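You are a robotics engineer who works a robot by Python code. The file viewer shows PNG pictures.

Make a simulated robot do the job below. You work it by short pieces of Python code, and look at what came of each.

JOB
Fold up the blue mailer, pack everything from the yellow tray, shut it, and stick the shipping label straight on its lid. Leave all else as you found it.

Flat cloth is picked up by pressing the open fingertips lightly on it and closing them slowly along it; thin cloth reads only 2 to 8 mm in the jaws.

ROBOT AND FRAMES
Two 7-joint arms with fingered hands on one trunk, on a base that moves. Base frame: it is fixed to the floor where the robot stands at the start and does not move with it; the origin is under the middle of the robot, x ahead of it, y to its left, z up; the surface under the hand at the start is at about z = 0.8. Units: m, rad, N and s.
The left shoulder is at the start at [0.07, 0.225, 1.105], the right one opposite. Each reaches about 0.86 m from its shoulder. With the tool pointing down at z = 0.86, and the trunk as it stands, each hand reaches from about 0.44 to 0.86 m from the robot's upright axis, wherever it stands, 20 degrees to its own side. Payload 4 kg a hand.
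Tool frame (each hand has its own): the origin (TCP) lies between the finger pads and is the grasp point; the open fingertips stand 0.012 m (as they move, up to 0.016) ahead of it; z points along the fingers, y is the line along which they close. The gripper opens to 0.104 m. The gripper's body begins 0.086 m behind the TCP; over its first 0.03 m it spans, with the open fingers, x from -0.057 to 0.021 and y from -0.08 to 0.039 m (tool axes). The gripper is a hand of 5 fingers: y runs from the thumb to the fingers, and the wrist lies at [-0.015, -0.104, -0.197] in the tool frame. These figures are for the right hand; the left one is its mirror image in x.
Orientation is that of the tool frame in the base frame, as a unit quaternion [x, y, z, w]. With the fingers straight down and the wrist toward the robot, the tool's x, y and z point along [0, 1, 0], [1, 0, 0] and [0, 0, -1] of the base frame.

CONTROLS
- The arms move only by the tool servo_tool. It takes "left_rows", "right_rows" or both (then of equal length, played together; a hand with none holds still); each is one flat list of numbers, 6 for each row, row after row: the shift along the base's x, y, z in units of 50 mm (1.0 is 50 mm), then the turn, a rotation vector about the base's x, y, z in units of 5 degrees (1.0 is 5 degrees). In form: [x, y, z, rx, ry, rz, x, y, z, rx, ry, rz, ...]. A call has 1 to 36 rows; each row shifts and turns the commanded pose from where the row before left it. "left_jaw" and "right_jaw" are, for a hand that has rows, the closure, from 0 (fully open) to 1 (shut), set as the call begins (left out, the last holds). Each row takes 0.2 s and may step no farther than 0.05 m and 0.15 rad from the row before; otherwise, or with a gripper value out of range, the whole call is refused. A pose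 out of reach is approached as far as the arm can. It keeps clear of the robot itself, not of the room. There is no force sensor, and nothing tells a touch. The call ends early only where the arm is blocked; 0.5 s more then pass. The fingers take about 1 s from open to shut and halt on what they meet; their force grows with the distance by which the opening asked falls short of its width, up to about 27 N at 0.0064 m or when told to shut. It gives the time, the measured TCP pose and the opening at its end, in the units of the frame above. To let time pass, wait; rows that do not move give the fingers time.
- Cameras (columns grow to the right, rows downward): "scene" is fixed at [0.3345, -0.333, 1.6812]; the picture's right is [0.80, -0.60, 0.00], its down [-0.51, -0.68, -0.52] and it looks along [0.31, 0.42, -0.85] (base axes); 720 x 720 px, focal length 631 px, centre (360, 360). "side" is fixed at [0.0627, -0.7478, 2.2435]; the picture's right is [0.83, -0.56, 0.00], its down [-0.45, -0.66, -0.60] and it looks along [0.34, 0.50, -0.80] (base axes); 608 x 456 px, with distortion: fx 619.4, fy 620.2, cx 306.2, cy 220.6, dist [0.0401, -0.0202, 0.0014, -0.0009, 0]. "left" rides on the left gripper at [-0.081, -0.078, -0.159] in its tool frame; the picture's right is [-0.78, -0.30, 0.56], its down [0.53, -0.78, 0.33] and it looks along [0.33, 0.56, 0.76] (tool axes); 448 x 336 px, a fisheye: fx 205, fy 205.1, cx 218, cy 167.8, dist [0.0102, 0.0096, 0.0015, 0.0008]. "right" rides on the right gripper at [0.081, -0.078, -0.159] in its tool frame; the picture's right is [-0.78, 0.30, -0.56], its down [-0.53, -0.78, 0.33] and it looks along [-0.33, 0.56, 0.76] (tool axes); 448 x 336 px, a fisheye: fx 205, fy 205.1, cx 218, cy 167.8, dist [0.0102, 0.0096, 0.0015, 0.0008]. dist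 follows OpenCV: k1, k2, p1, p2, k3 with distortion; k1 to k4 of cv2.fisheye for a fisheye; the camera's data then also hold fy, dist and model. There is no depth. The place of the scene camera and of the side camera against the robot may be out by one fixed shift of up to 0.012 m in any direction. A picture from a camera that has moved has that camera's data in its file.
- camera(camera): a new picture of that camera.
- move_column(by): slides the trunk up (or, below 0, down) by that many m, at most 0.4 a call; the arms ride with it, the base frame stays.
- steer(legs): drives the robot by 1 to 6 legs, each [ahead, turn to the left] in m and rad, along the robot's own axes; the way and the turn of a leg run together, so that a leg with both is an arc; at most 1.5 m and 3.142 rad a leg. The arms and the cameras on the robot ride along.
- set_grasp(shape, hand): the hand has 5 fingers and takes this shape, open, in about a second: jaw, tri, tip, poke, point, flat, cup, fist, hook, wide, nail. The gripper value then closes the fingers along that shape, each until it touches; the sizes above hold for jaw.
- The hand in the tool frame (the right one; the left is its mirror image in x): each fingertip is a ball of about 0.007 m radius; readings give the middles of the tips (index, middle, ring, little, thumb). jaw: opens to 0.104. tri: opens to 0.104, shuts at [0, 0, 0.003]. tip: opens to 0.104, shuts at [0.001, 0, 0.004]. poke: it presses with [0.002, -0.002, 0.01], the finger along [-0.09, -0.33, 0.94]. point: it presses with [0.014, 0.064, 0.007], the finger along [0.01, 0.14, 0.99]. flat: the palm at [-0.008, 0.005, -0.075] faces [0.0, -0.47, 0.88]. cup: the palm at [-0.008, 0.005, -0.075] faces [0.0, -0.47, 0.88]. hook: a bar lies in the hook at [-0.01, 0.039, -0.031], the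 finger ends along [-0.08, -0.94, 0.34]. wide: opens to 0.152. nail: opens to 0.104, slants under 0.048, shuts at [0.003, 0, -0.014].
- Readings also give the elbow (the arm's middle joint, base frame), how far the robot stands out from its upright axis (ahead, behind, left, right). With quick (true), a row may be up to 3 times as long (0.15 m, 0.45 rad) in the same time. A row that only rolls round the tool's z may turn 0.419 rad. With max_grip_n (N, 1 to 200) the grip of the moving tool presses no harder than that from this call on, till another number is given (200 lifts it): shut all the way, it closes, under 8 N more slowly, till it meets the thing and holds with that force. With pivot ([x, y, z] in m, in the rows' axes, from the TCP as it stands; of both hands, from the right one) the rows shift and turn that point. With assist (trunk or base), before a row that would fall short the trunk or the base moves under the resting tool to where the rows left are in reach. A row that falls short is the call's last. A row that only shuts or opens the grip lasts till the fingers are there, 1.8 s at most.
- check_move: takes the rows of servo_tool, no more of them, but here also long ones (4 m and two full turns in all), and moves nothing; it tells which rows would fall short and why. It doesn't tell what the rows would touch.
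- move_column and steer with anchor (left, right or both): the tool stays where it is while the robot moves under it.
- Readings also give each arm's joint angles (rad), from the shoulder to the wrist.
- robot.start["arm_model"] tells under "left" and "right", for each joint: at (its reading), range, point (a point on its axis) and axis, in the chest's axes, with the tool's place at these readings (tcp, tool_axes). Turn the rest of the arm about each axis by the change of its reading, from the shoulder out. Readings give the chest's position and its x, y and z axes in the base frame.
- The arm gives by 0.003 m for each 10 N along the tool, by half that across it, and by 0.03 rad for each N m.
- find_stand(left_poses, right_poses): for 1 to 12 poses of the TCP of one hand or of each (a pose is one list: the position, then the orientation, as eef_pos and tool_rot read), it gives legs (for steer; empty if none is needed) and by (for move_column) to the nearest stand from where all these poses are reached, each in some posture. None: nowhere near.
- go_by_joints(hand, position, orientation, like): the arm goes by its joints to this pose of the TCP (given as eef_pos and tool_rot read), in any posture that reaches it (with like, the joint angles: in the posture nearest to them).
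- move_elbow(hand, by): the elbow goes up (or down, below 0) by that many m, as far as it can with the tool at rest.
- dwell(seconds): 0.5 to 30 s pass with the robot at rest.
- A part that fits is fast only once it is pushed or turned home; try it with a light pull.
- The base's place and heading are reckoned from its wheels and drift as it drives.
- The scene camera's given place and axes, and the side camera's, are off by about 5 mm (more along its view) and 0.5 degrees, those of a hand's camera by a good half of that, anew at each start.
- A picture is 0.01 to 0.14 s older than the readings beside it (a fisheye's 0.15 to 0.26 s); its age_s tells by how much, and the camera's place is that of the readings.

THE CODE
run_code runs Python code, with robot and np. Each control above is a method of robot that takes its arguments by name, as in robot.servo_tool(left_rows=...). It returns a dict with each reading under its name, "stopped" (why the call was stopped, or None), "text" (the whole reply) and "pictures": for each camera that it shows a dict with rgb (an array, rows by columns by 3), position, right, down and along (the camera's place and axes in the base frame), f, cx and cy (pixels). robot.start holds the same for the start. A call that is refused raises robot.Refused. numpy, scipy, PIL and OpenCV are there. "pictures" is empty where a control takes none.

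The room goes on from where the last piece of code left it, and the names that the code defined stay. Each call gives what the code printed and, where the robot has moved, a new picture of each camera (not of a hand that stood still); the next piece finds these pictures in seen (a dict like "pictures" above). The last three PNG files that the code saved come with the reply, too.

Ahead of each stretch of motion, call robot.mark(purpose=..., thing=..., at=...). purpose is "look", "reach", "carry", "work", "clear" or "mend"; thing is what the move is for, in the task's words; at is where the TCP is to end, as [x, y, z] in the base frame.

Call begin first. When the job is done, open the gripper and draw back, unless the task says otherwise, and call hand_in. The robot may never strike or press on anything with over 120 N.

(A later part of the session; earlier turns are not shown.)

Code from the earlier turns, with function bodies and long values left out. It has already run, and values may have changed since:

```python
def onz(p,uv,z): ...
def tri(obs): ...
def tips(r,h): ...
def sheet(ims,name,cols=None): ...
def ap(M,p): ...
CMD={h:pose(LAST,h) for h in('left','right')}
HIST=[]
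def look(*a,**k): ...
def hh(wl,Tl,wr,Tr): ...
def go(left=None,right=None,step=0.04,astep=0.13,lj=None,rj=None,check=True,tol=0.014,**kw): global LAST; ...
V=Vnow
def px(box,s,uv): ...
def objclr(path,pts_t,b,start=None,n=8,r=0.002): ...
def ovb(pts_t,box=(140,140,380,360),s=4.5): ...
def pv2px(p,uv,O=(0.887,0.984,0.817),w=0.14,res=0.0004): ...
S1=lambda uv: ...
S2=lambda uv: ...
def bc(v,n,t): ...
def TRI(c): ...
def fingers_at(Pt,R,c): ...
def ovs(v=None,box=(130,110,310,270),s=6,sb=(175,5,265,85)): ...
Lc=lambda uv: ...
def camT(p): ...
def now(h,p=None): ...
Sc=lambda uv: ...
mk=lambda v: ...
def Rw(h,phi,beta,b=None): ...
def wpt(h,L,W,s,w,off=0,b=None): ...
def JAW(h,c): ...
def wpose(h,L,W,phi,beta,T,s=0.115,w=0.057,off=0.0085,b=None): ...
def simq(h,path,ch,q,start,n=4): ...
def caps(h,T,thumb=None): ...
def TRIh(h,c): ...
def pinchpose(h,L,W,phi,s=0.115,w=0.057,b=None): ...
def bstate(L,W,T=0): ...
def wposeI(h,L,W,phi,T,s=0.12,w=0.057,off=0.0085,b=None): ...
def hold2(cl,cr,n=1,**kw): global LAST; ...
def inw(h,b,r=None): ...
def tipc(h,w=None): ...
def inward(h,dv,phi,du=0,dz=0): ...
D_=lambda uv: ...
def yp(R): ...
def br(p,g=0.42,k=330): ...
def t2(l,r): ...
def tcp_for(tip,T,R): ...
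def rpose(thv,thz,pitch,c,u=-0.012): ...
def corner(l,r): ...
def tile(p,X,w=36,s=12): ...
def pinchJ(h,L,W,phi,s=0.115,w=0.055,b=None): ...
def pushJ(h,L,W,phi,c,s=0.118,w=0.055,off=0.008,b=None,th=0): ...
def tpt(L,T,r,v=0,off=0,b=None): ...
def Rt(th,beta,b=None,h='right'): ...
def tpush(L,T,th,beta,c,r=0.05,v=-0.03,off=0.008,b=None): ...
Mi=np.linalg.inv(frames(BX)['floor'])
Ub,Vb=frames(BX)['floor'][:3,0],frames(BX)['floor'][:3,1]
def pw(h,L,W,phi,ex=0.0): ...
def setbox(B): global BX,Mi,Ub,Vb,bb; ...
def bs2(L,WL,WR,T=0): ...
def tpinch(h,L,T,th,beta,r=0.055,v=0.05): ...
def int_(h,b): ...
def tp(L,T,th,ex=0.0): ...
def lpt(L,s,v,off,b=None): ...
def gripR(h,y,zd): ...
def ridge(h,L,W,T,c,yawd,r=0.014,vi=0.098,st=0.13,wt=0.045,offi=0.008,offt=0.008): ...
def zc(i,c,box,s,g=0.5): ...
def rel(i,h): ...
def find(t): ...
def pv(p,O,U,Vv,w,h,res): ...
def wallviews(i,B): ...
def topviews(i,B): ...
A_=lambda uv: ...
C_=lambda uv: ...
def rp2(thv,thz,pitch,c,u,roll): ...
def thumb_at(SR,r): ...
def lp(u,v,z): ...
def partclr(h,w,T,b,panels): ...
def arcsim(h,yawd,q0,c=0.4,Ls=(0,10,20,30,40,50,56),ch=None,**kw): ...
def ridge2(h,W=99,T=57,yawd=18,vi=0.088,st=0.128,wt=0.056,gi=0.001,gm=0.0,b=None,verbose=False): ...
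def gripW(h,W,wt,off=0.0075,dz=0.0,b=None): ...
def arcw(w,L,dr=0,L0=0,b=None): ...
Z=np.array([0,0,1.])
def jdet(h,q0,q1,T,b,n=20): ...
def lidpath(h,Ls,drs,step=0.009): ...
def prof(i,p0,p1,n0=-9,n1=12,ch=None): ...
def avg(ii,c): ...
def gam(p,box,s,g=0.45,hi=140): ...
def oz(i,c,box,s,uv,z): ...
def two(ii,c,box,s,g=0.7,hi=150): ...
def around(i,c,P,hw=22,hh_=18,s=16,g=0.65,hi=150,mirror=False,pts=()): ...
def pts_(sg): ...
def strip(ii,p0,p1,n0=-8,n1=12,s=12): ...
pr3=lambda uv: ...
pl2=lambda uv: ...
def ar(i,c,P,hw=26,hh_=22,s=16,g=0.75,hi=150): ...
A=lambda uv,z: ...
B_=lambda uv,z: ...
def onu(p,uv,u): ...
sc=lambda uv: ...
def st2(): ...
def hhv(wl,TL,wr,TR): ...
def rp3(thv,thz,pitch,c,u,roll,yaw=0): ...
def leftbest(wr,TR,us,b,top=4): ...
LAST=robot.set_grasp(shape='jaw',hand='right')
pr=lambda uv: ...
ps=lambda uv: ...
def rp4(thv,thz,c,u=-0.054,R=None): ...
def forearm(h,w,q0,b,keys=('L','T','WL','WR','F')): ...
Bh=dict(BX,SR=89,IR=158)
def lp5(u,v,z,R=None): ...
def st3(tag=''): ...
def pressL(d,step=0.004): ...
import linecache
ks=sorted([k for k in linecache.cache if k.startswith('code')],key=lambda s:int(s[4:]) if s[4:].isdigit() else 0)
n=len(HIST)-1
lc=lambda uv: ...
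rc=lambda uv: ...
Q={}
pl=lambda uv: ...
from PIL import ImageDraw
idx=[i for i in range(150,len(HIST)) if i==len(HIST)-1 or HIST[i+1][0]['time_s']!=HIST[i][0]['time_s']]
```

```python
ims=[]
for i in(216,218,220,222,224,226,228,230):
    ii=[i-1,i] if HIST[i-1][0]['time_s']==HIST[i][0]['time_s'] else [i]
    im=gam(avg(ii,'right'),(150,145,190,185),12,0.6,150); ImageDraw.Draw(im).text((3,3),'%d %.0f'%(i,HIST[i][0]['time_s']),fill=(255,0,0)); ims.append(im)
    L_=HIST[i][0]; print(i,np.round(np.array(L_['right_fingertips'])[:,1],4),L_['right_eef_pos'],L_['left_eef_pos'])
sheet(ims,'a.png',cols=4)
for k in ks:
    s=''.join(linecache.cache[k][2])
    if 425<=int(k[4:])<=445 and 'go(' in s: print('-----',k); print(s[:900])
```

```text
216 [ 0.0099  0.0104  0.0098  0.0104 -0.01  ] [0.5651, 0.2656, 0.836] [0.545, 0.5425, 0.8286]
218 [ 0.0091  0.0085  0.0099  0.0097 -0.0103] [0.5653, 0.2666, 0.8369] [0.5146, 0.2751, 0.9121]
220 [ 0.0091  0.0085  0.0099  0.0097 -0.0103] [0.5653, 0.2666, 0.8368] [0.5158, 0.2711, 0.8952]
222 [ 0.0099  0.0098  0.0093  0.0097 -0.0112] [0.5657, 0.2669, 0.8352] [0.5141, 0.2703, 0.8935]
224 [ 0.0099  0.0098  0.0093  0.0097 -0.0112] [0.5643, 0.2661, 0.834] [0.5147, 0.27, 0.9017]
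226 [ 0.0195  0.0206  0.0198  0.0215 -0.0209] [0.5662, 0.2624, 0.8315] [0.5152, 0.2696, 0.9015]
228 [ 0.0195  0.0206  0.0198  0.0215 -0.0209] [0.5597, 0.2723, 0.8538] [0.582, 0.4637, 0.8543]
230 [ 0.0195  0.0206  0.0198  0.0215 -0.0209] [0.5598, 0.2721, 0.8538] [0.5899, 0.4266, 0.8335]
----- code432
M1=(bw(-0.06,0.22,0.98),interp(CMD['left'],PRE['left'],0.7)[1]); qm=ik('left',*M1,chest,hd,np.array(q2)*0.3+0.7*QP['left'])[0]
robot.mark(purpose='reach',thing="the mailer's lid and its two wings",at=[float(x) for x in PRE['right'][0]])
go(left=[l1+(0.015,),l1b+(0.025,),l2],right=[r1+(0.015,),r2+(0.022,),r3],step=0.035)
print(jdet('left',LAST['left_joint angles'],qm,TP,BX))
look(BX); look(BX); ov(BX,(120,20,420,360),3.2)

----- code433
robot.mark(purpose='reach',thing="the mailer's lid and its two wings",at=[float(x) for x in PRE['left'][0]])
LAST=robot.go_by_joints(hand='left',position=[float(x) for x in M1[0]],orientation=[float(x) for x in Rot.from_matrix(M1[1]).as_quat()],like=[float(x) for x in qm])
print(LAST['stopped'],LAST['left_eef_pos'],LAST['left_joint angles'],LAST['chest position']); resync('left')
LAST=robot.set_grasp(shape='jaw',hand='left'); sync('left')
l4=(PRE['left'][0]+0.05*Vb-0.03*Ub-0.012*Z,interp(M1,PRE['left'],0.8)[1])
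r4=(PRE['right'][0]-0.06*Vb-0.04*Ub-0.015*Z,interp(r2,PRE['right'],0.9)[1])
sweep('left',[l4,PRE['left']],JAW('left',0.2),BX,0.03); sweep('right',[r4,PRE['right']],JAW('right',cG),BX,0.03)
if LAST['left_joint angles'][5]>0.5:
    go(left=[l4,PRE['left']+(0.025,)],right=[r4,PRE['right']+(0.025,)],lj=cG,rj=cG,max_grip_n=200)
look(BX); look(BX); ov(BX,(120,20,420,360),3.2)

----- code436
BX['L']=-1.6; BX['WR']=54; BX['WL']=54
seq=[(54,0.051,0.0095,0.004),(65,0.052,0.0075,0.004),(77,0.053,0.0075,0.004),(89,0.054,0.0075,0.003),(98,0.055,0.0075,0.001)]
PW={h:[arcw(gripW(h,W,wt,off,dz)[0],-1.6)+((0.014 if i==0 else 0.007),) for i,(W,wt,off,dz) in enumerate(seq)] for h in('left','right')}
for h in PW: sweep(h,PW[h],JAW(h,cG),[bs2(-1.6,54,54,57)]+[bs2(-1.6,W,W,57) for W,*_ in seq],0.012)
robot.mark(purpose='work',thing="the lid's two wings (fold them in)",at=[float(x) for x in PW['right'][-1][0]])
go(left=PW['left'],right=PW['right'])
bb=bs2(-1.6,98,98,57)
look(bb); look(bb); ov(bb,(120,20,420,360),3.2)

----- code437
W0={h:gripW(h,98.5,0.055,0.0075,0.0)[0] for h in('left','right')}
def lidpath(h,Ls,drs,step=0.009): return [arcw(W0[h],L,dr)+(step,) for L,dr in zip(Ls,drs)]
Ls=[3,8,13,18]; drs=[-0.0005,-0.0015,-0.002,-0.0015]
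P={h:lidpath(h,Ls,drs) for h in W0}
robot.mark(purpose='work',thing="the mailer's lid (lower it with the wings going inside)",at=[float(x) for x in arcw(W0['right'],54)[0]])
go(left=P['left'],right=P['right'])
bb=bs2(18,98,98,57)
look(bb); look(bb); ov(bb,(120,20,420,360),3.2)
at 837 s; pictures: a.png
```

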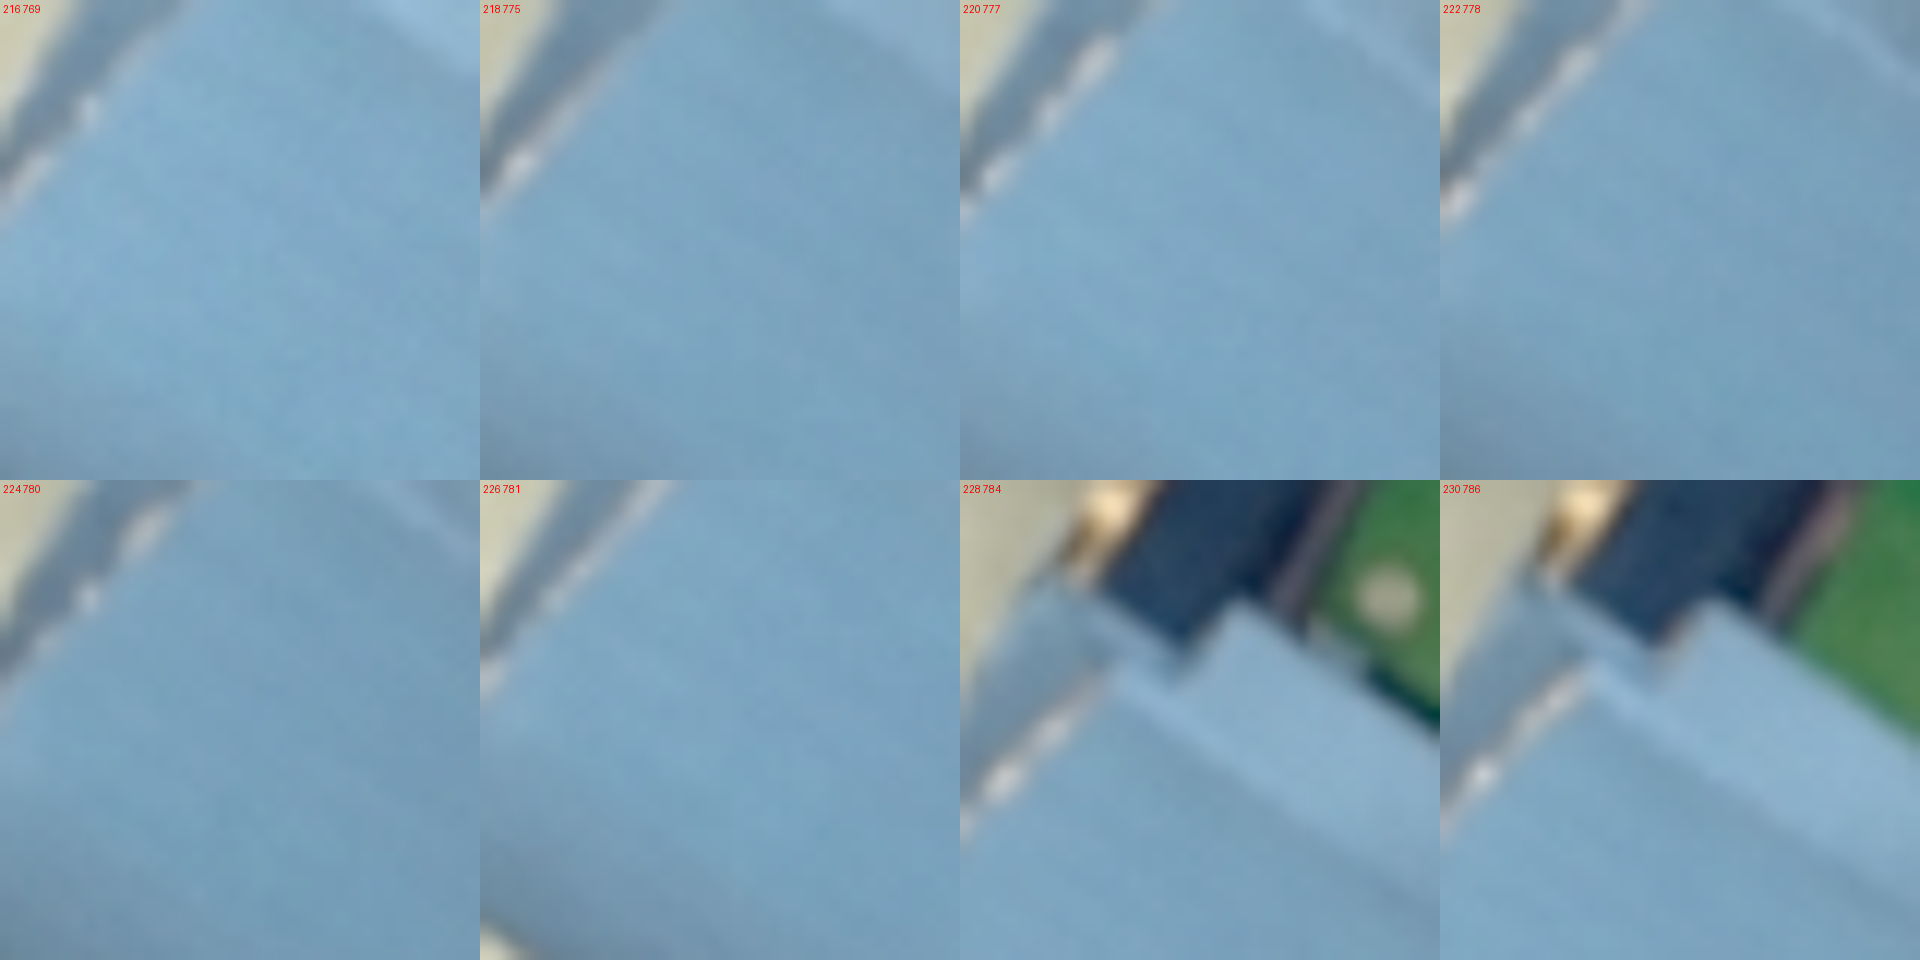

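```python
ims=[]
for i in(216,218,220,222,224,226):
    ii=[i-1,i] if HIST[i-1][0]['time_s']==HIST[i][0]['time_s'] else [i]
    im=gam(avg(ii,'right'),(155,122,195,162),15,0.6,150); ImageDraw.Draw(im).text((3,3),'%d %.0f'%(i,HIST[i][0]['time_s']),fill=(255,0,0)); ims.append(im)
sheet(ims,'a.png',cols=3)
ims=[]
for i in(218,220,222,224,226):
    ii=[i-1,i] if HIST[i-1][0]['time_s']==HIST[i][0]['time_s'] else [i]
    im=gam(avg(ii,'left'),(205,185,265,245),10,0.6,150); ImageDraw.Draw(im).text((3,3),'%d %.0f'%(i,HIST[i][0]['time_s']),fill=(255,0,0)); ims.append(im)
sheet(ims,'b.png',cols=3)
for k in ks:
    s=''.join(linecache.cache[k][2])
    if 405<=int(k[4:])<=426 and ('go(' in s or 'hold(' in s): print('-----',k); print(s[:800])
```

```text
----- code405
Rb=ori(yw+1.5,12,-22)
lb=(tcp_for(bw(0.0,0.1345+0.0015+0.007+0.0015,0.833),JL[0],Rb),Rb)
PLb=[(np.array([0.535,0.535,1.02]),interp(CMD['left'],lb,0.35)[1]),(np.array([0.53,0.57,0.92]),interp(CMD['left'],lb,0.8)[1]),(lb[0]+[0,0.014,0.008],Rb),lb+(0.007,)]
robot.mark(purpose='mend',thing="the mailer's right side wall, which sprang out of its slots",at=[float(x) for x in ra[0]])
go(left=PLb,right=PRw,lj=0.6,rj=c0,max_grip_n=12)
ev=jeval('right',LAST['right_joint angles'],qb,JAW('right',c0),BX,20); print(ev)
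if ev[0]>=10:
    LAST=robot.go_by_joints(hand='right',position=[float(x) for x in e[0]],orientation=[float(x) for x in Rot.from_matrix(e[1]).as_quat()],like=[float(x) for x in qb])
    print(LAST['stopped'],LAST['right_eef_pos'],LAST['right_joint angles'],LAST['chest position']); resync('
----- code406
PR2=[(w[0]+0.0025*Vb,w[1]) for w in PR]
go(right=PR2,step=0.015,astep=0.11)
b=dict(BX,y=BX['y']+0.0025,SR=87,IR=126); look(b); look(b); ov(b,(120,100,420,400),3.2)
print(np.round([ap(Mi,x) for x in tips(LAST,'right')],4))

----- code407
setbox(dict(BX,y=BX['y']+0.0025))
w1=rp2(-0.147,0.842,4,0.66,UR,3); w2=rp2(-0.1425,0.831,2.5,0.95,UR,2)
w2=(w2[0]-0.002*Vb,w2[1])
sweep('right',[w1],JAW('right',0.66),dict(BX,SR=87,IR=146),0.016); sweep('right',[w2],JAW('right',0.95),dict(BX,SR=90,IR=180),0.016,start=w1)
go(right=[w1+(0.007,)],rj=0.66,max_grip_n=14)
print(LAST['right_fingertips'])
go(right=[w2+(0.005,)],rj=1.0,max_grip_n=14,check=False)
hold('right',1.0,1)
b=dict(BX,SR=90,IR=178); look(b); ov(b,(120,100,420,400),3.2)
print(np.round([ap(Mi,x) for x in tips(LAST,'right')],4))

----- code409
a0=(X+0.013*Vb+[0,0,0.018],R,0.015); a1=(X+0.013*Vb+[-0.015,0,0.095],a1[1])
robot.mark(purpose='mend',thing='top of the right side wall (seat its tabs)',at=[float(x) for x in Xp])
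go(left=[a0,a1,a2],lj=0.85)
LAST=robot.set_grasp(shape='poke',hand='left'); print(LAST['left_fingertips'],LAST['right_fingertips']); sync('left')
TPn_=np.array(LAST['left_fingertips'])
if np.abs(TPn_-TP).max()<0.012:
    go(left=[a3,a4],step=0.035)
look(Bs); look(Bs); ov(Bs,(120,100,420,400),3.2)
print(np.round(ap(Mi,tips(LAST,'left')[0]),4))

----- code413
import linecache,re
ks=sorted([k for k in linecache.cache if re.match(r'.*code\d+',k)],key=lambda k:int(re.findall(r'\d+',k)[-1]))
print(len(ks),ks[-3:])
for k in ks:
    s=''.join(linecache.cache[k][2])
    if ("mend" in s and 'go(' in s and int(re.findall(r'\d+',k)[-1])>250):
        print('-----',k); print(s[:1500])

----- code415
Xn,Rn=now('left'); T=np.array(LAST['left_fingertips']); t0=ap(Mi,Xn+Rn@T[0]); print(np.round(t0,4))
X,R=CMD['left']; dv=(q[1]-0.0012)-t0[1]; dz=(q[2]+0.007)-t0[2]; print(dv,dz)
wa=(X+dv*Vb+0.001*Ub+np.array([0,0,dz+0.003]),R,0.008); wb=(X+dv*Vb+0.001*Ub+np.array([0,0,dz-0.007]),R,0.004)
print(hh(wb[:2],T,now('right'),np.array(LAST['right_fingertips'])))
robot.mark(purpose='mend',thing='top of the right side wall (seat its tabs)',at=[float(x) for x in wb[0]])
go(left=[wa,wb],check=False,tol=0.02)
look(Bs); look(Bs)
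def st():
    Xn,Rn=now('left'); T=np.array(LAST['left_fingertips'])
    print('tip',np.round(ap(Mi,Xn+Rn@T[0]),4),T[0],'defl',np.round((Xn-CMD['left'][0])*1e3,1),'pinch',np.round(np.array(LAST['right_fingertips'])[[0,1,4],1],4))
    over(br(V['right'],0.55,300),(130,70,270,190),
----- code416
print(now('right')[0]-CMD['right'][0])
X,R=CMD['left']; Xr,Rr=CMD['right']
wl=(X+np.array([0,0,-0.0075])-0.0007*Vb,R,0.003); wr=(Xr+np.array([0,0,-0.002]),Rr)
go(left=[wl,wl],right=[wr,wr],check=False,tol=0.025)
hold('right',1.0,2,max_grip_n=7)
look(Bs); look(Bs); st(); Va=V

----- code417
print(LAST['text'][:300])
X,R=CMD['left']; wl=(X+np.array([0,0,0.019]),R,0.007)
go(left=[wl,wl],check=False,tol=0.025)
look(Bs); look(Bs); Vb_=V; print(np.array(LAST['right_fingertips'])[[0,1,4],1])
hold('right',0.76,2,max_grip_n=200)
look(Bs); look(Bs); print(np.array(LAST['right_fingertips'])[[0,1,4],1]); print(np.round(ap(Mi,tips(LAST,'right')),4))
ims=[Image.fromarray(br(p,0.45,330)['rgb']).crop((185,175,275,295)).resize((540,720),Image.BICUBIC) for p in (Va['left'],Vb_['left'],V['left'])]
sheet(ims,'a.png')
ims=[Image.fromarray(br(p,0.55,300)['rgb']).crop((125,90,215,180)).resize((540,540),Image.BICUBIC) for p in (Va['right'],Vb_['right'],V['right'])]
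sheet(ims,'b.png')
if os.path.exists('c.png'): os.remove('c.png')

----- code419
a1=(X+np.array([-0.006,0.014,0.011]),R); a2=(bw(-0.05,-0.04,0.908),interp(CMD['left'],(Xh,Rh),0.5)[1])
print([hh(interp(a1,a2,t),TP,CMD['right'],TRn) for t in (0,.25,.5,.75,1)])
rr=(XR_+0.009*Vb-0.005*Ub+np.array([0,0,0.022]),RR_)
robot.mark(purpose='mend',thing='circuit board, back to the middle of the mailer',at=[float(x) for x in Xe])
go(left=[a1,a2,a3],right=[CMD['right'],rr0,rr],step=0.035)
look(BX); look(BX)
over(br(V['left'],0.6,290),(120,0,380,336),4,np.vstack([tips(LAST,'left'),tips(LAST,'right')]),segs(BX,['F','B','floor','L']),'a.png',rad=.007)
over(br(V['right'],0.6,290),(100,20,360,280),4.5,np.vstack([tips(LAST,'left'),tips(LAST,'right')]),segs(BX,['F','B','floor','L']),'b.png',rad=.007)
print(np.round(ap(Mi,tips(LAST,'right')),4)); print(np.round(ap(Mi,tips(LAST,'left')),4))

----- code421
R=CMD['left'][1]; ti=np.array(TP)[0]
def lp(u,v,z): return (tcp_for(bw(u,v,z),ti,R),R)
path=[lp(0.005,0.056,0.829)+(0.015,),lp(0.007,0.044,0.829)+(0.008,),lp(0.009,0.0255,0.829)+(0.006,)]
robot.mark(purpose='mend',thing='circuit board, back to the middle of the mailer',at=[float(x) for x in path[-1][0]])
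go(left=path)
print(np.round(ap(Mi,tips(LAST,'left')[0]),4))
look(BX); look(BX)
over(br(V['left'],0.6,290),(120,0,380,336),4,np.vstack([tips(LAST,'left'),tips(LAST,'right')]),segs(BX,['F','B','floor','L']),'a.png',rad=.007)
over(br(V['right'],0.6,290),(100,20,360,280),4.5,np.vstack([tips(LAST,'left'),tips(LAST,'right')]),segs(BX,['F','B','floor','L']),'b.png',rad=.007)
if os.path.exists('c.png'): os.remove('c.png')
at 837 s; pictures: a.png, b.png
```

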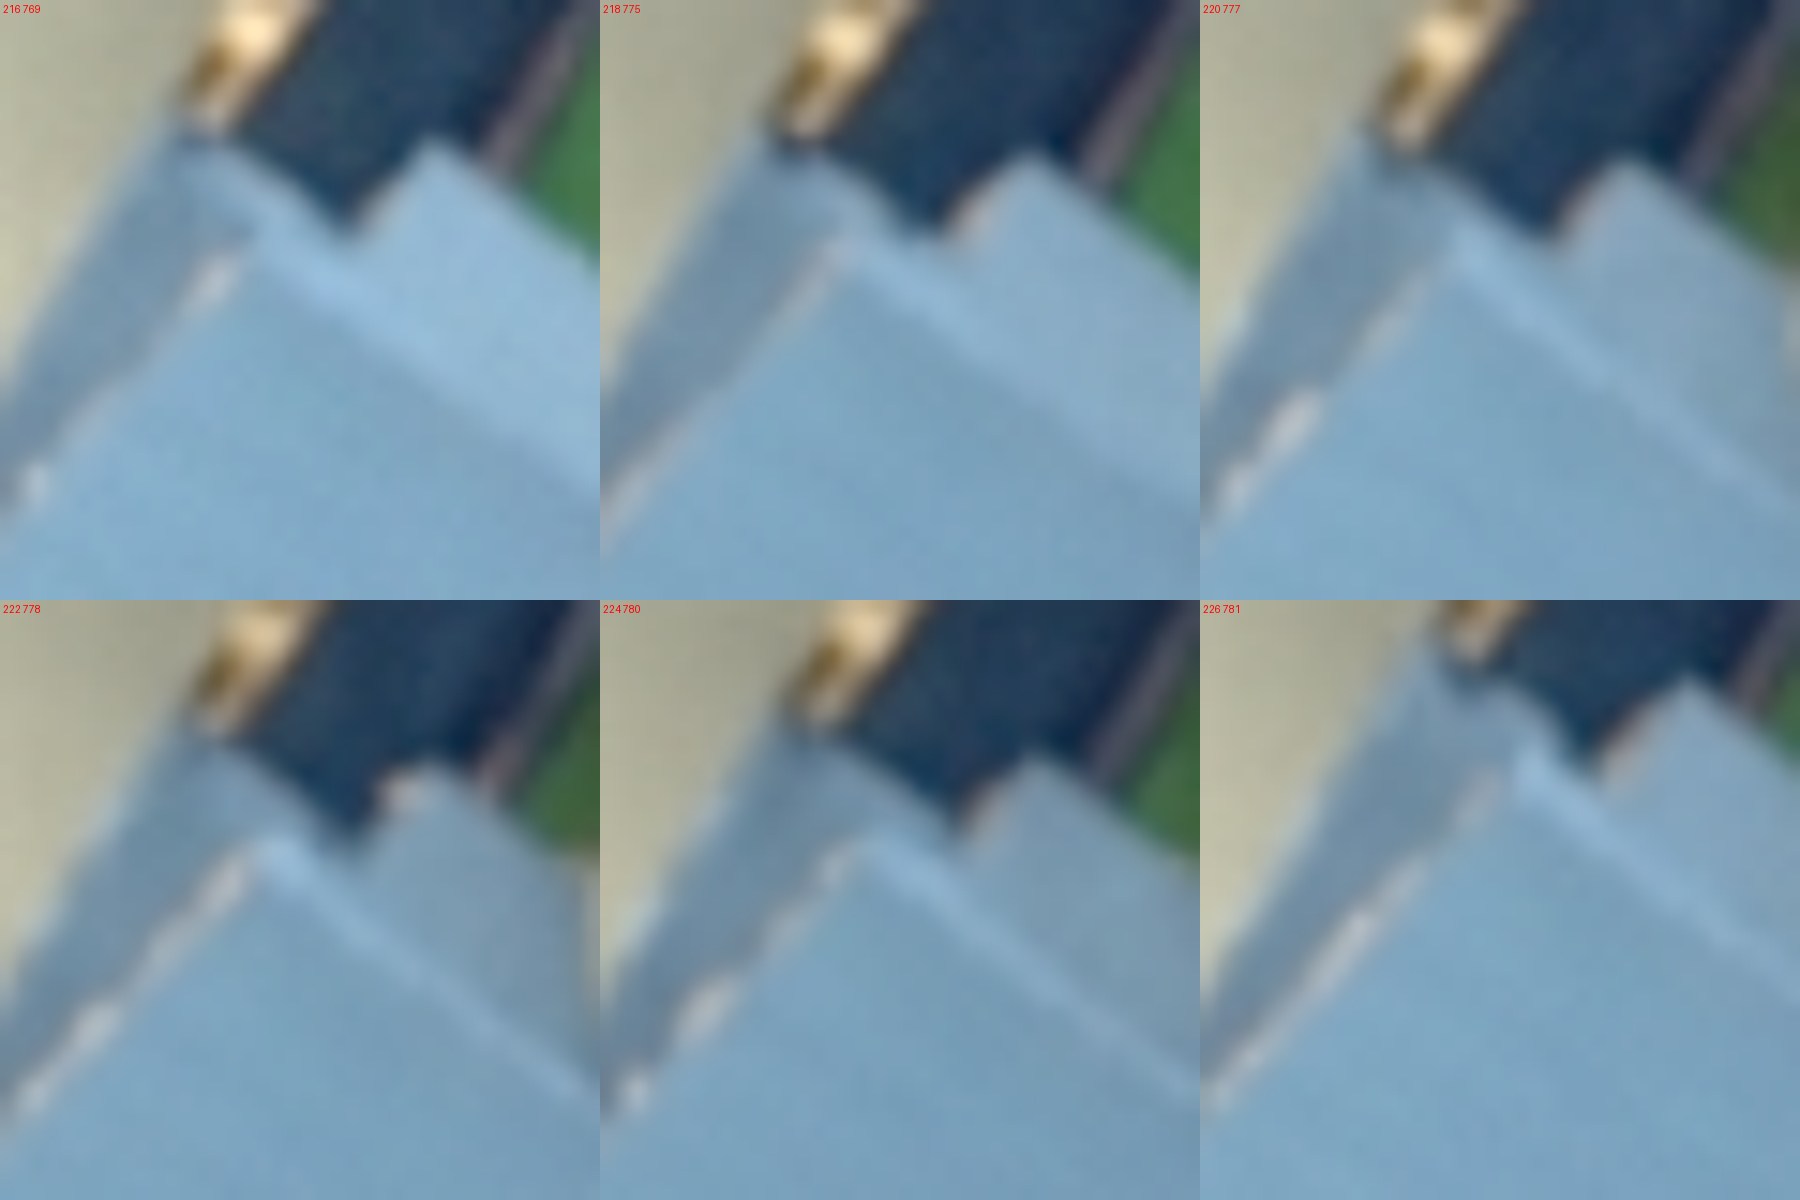

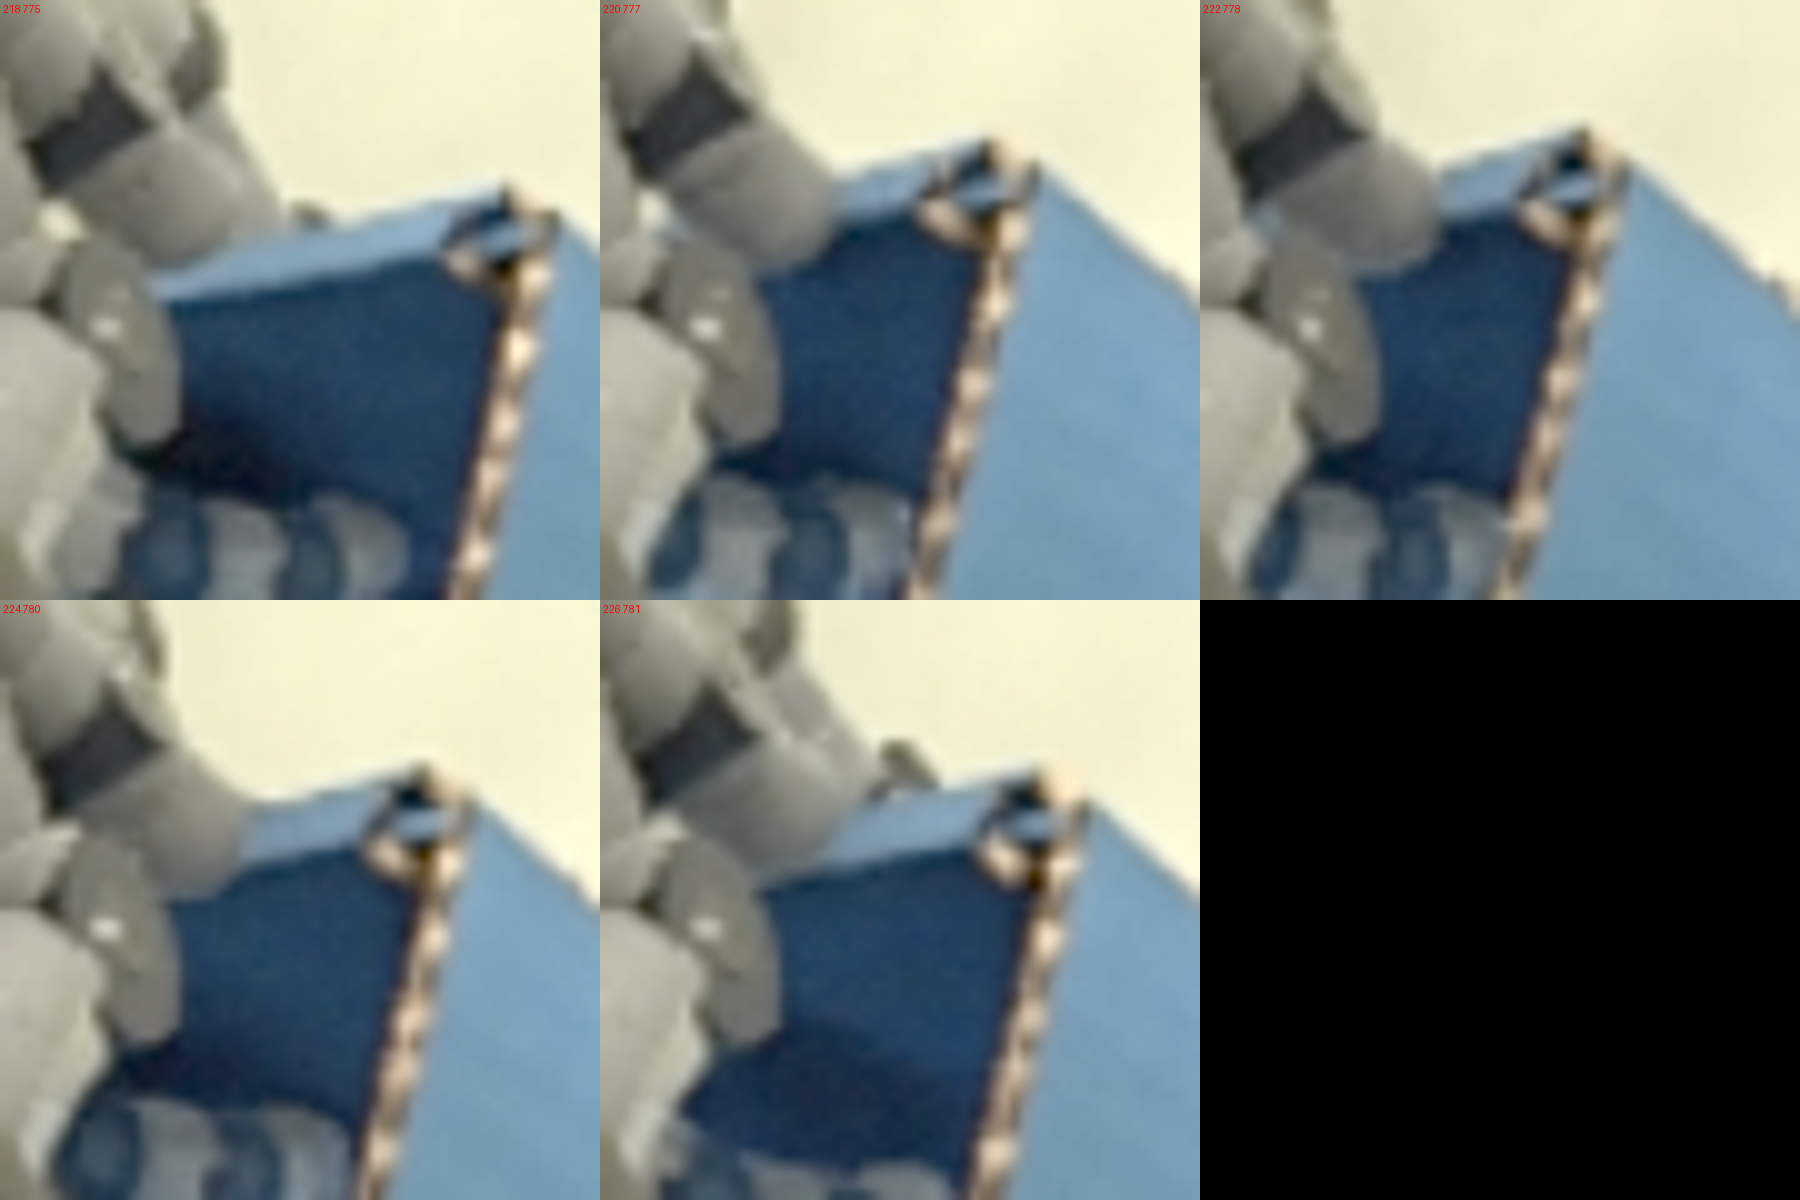

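```python
Xr,Rr=CMD['right']
wr=(Xr+0.005*Vb-0.003*Z,Rr,0.003)
robot.mark(purpose='mend',thing='right inner wall (hold it ajar to crease its top)',at=[float(x) for x in wr[0]])
X,R=CMD['left']
go(right=[wr,wr],left=[(X+0.002*Z+0.003*Vb,R)]*2,rj=0.695,max_grip_n=200,check=False)
look(Bh); look(Bh); n=len(HIST)-1
print(np.round(ap(Mi,tips(LAST,'right')),4),LAST['right_fingertips'])
gam(avg([n-1,n],'left'),(325,165,385,225),16,0.6,140).save('a.png'); gam(avg([n-1,n],'right'),(195,145,255,195),18,0.6,130).save('b.png')
gam(avg([n-1,n],'left'),(195,200,375,336),8,0.55,90).save('c.png')
```

```text
left t 837.9 pos [0.6039 0.2861 0.9035] err mm [-1.1 -0.5 -1.5] deg [ 0.  -0.2 -0.1] gap 0.0 q [0.97, 0.574, -1.862, 1.787, -0.941, -0.407, 1.97] el [0.4868, 0.7435, 1.142]
right t 837.9 pos [0.5305 0.2877 0.8358] err mm [ 1.3 -1.   0.7] deg [-0.   0.   0.1] gap 0.0306 q [1.4, 0.606, -2.384, 1.861, -0.023, -0.038, 0.871] el [0.4886, -0.046, 1.2459]
[[-0.0596 -0.0922  0.0321]
 [-0.043  -0.0935  0.0348]
 [-0.0263 -0.0934  0.0412]
 [-0.0137 -0.0929  0.0553]
 [-0.0535 -0.1405  0.0294]] [[0.006, 0.0244, 0.0043], [-0.0108, 0.0229, 0.0041], [-0.0283, 0.0233, 0.0004], [-0.043, 0.0249, -0.0115], [0.0008, -0.0241, 0.0029]]
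at 838 s; pictures: scene, right, side, a.png, b.png, c.png
```

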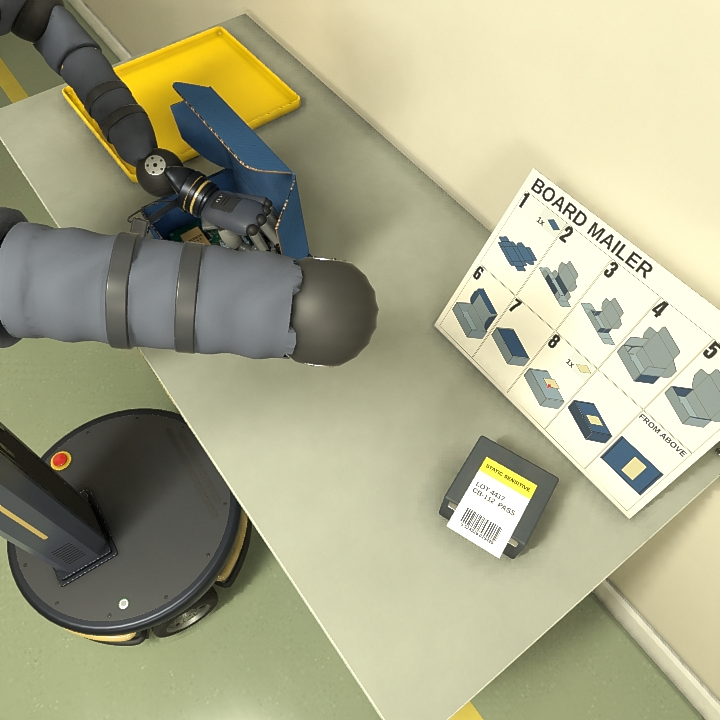

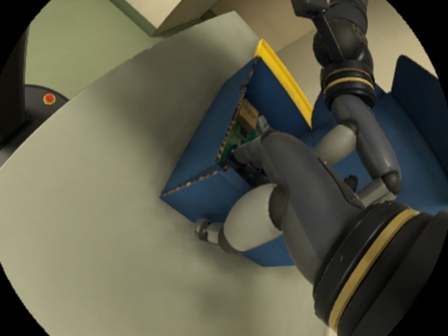

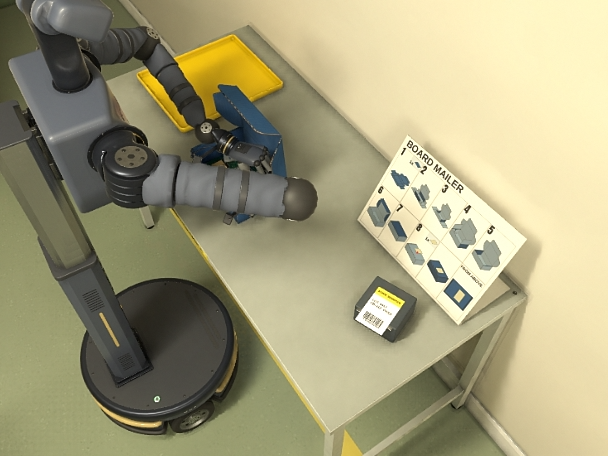

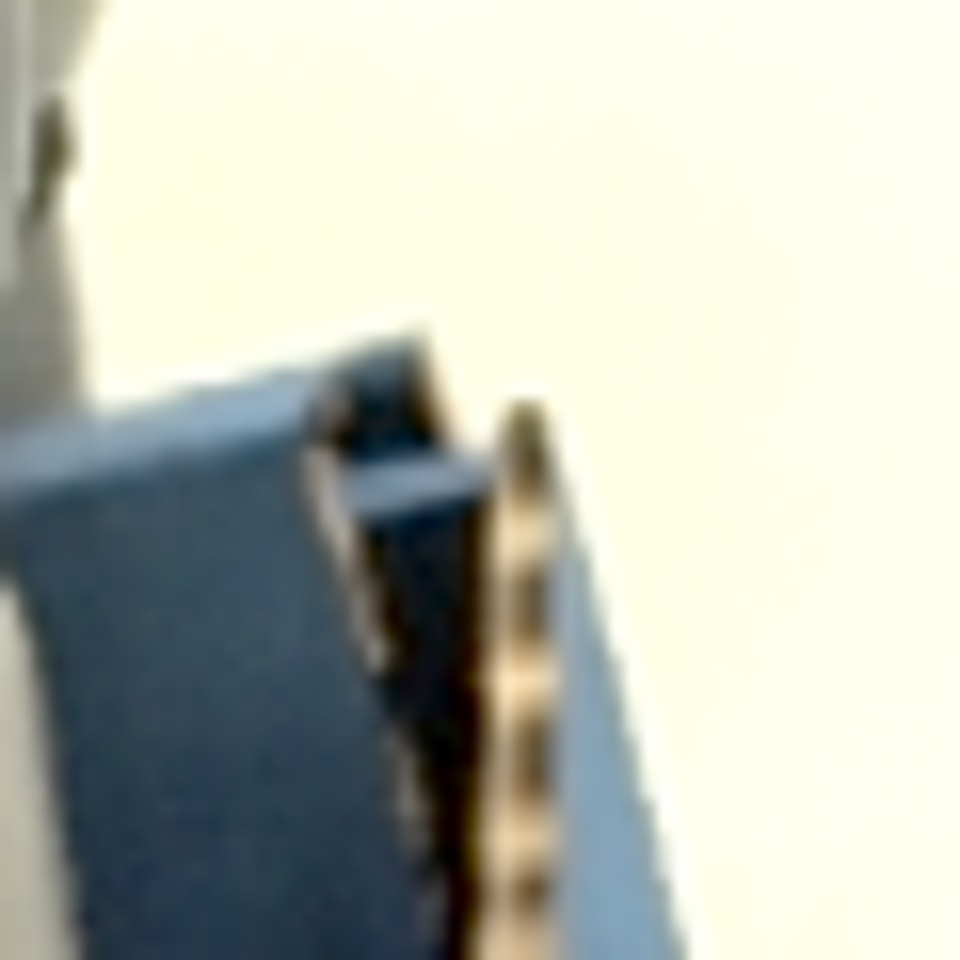

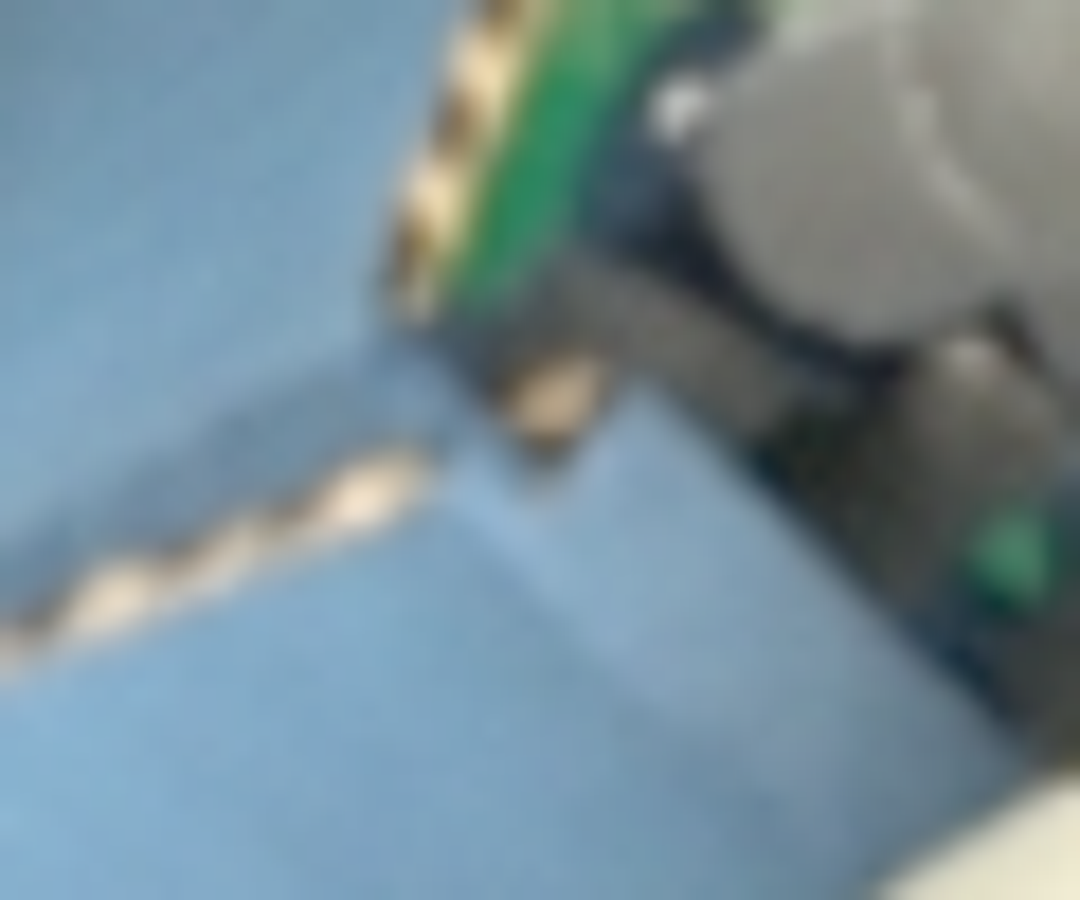

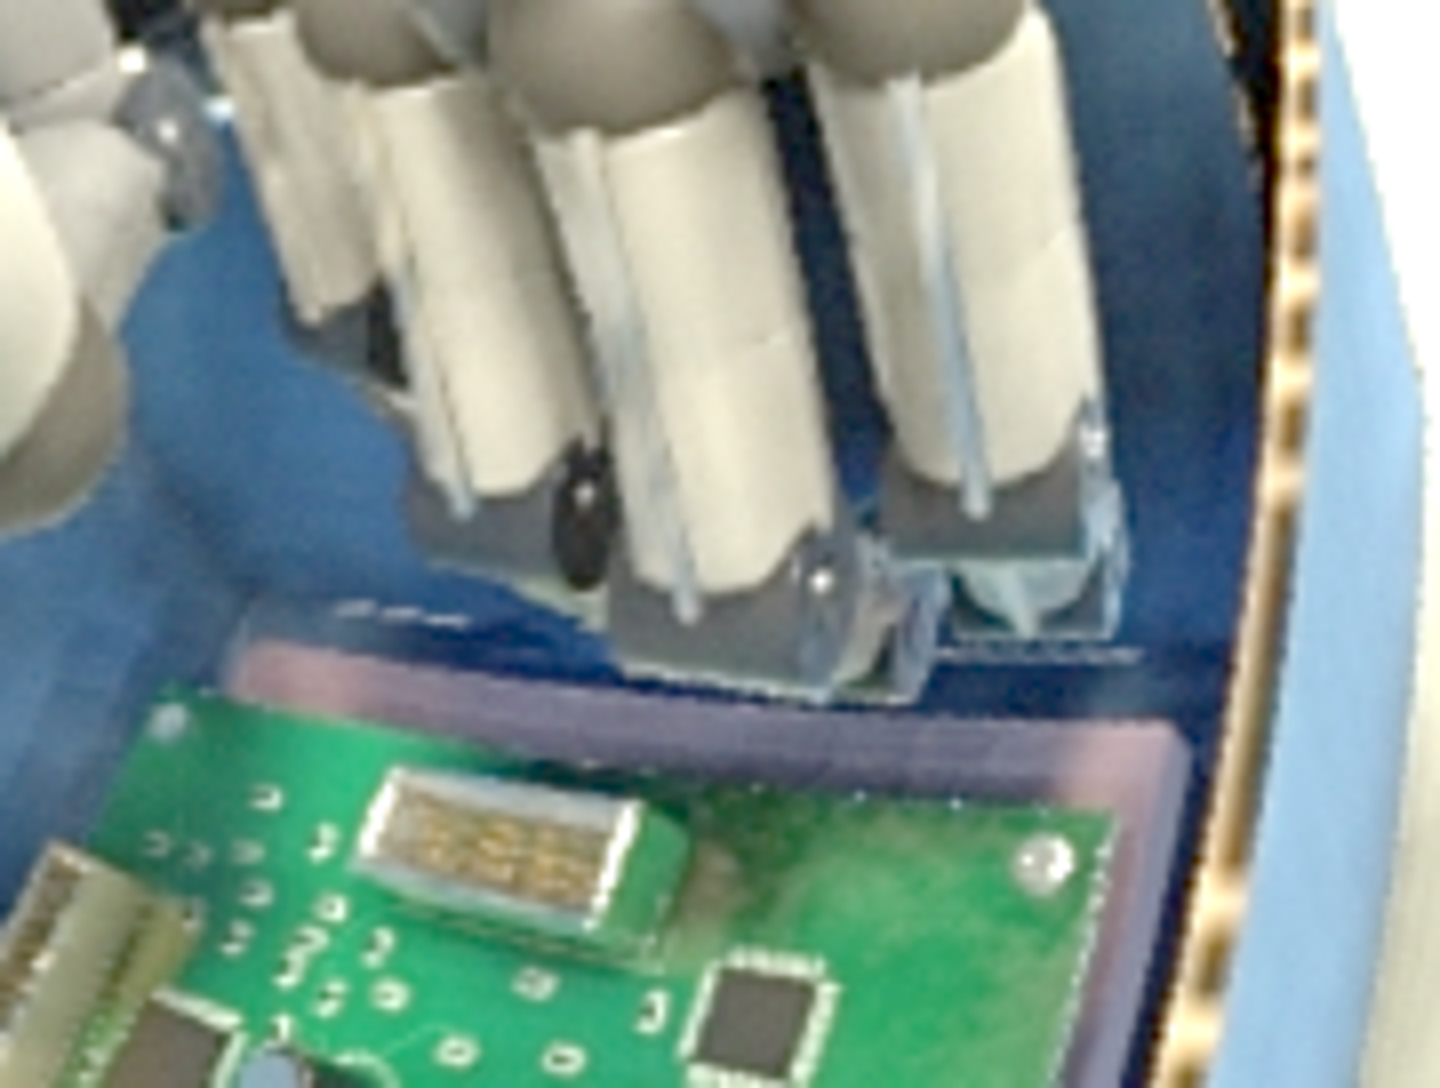

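```python
n2=len(HIST)-1
lc=lambda uv:(V['left'],px((325,165),16,uv)); rc=lambda uv:(V['right'],px((195,145),18,uv))
for nm,o in(('inner',[lc((305,425)),rc((635,368))]),('outer',[lc((418,330)),rc((445,465))])):
    X,e=tri(o); Q[nm]=ap(Mi,X); print(nm,np.round(Q[nm],4),np.round(e,1).tolist())
te=ap(Mi,onz(V['left'],pl((222,118)),0.801+Q['inner'][2])); print('top',np.round(te,4))
for uv,z in(((400,612),0.808),((1040,657),0.808),((242,640),0.816),((1170,722),0.816)): print(uv,np.round(ap(Mi,onz(V['left'],pl(uv),z)),4))
X,R=CMD['left']; T=np.array(LAST['left_fingertips']); t0=ap(Mi,X+R@T[0]); print('tip cmd',np.round(t0,4))
ve=te[1]
Xc=X+(ve+0.0022-t0[1])*Vb+(Q['inner'][2]+0.007-t0[2])*Z
print(hh((Xc-0.005*Z,R),T,now('right'),np.array(LAST['right_fingertips'])))
```

```text
inner [-0.0878 -0.1163  0.0896] [[0.6, 0.2], [0.6, 0.3]]
outer [-0.0921 -0.1235  0.0861] [[1.0, 0.2], [0.9, 0.6]]
top [ 0.0295 -0.1216  0.0896]
(400, 612) [ 0.0507 -0.0953  0.007 ]
(1040, 657) [-0.048 -0.092  0.007]
(242, 640) [ 0.0712 -0.0843  0.015 ]
(1170, 722) [-0.0671 -0.0809  0.015 ]
tip cmd [ 0.0187 -0.1234  0.1015]
tht-palm 6
at 838 s; pictures: none, as the robot has not moved
```

```python
robot.mark(purpose='mend',thing='top of the right side wall (crease it harder)',at=[float(x) for x in Xc-0.013*Z])
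go(left=[(Xc+0.002*Z,R,0.006),(Xc-0.013*Z,R,0.004)],check=False,tol=0.03)
def st4(ref):
    look(Bh); look(Bh); n=len(HIST)-1
    Xn,Rn=now('left'); T=np.array(LAST['left_fingertips'])
    print('tip',np.round(ap(Mi,Xn+Rn@T[0]),4),T[0],'defl',np.round(Mi[:3,:3]@(Xn-CMD['left'][0])*1e3,1),'pinch',np.round(np.array(LAST['right_fingertips'])[[0,1,4],1],4),n)
    sheet([gam(avg([i-1,i],'right'),(200,148,250,188),12,0.6,130) for i in list(ref)+[n]],'a.png')
    sheet([gam(avg([i-1,i],'left'),(325,165,375,215),12,0.6,140) for i in list(ref)+[n]],'b.png')
    gam(avg([n-1,n],'left'),(195,170,375,336),7,0.55,90).save('c.png')
    return n
n3=st4([n2])
```

```text
left t 839.2 pos [0.6037 0.292  0.8949] err mm [-1.2  1.3  7.8] deg [-0.4 -0.4 -0.2] gap 0.0 q [0.927, 0.581, -1.834, 1.756, -1.044, -0.384, 2.039] el [0.4764, 0.7475, 1.1357]
tip [ 0.0197 -0.1181  0.0925] [-0.0017  0.0025  0.0027] defl [-1.1  2.1  7.1] pinch [ 0.0234  0.0229 -0.0241] 271
at 839 s; pictures: scene, left, side, a.png, b.png, c.png
```

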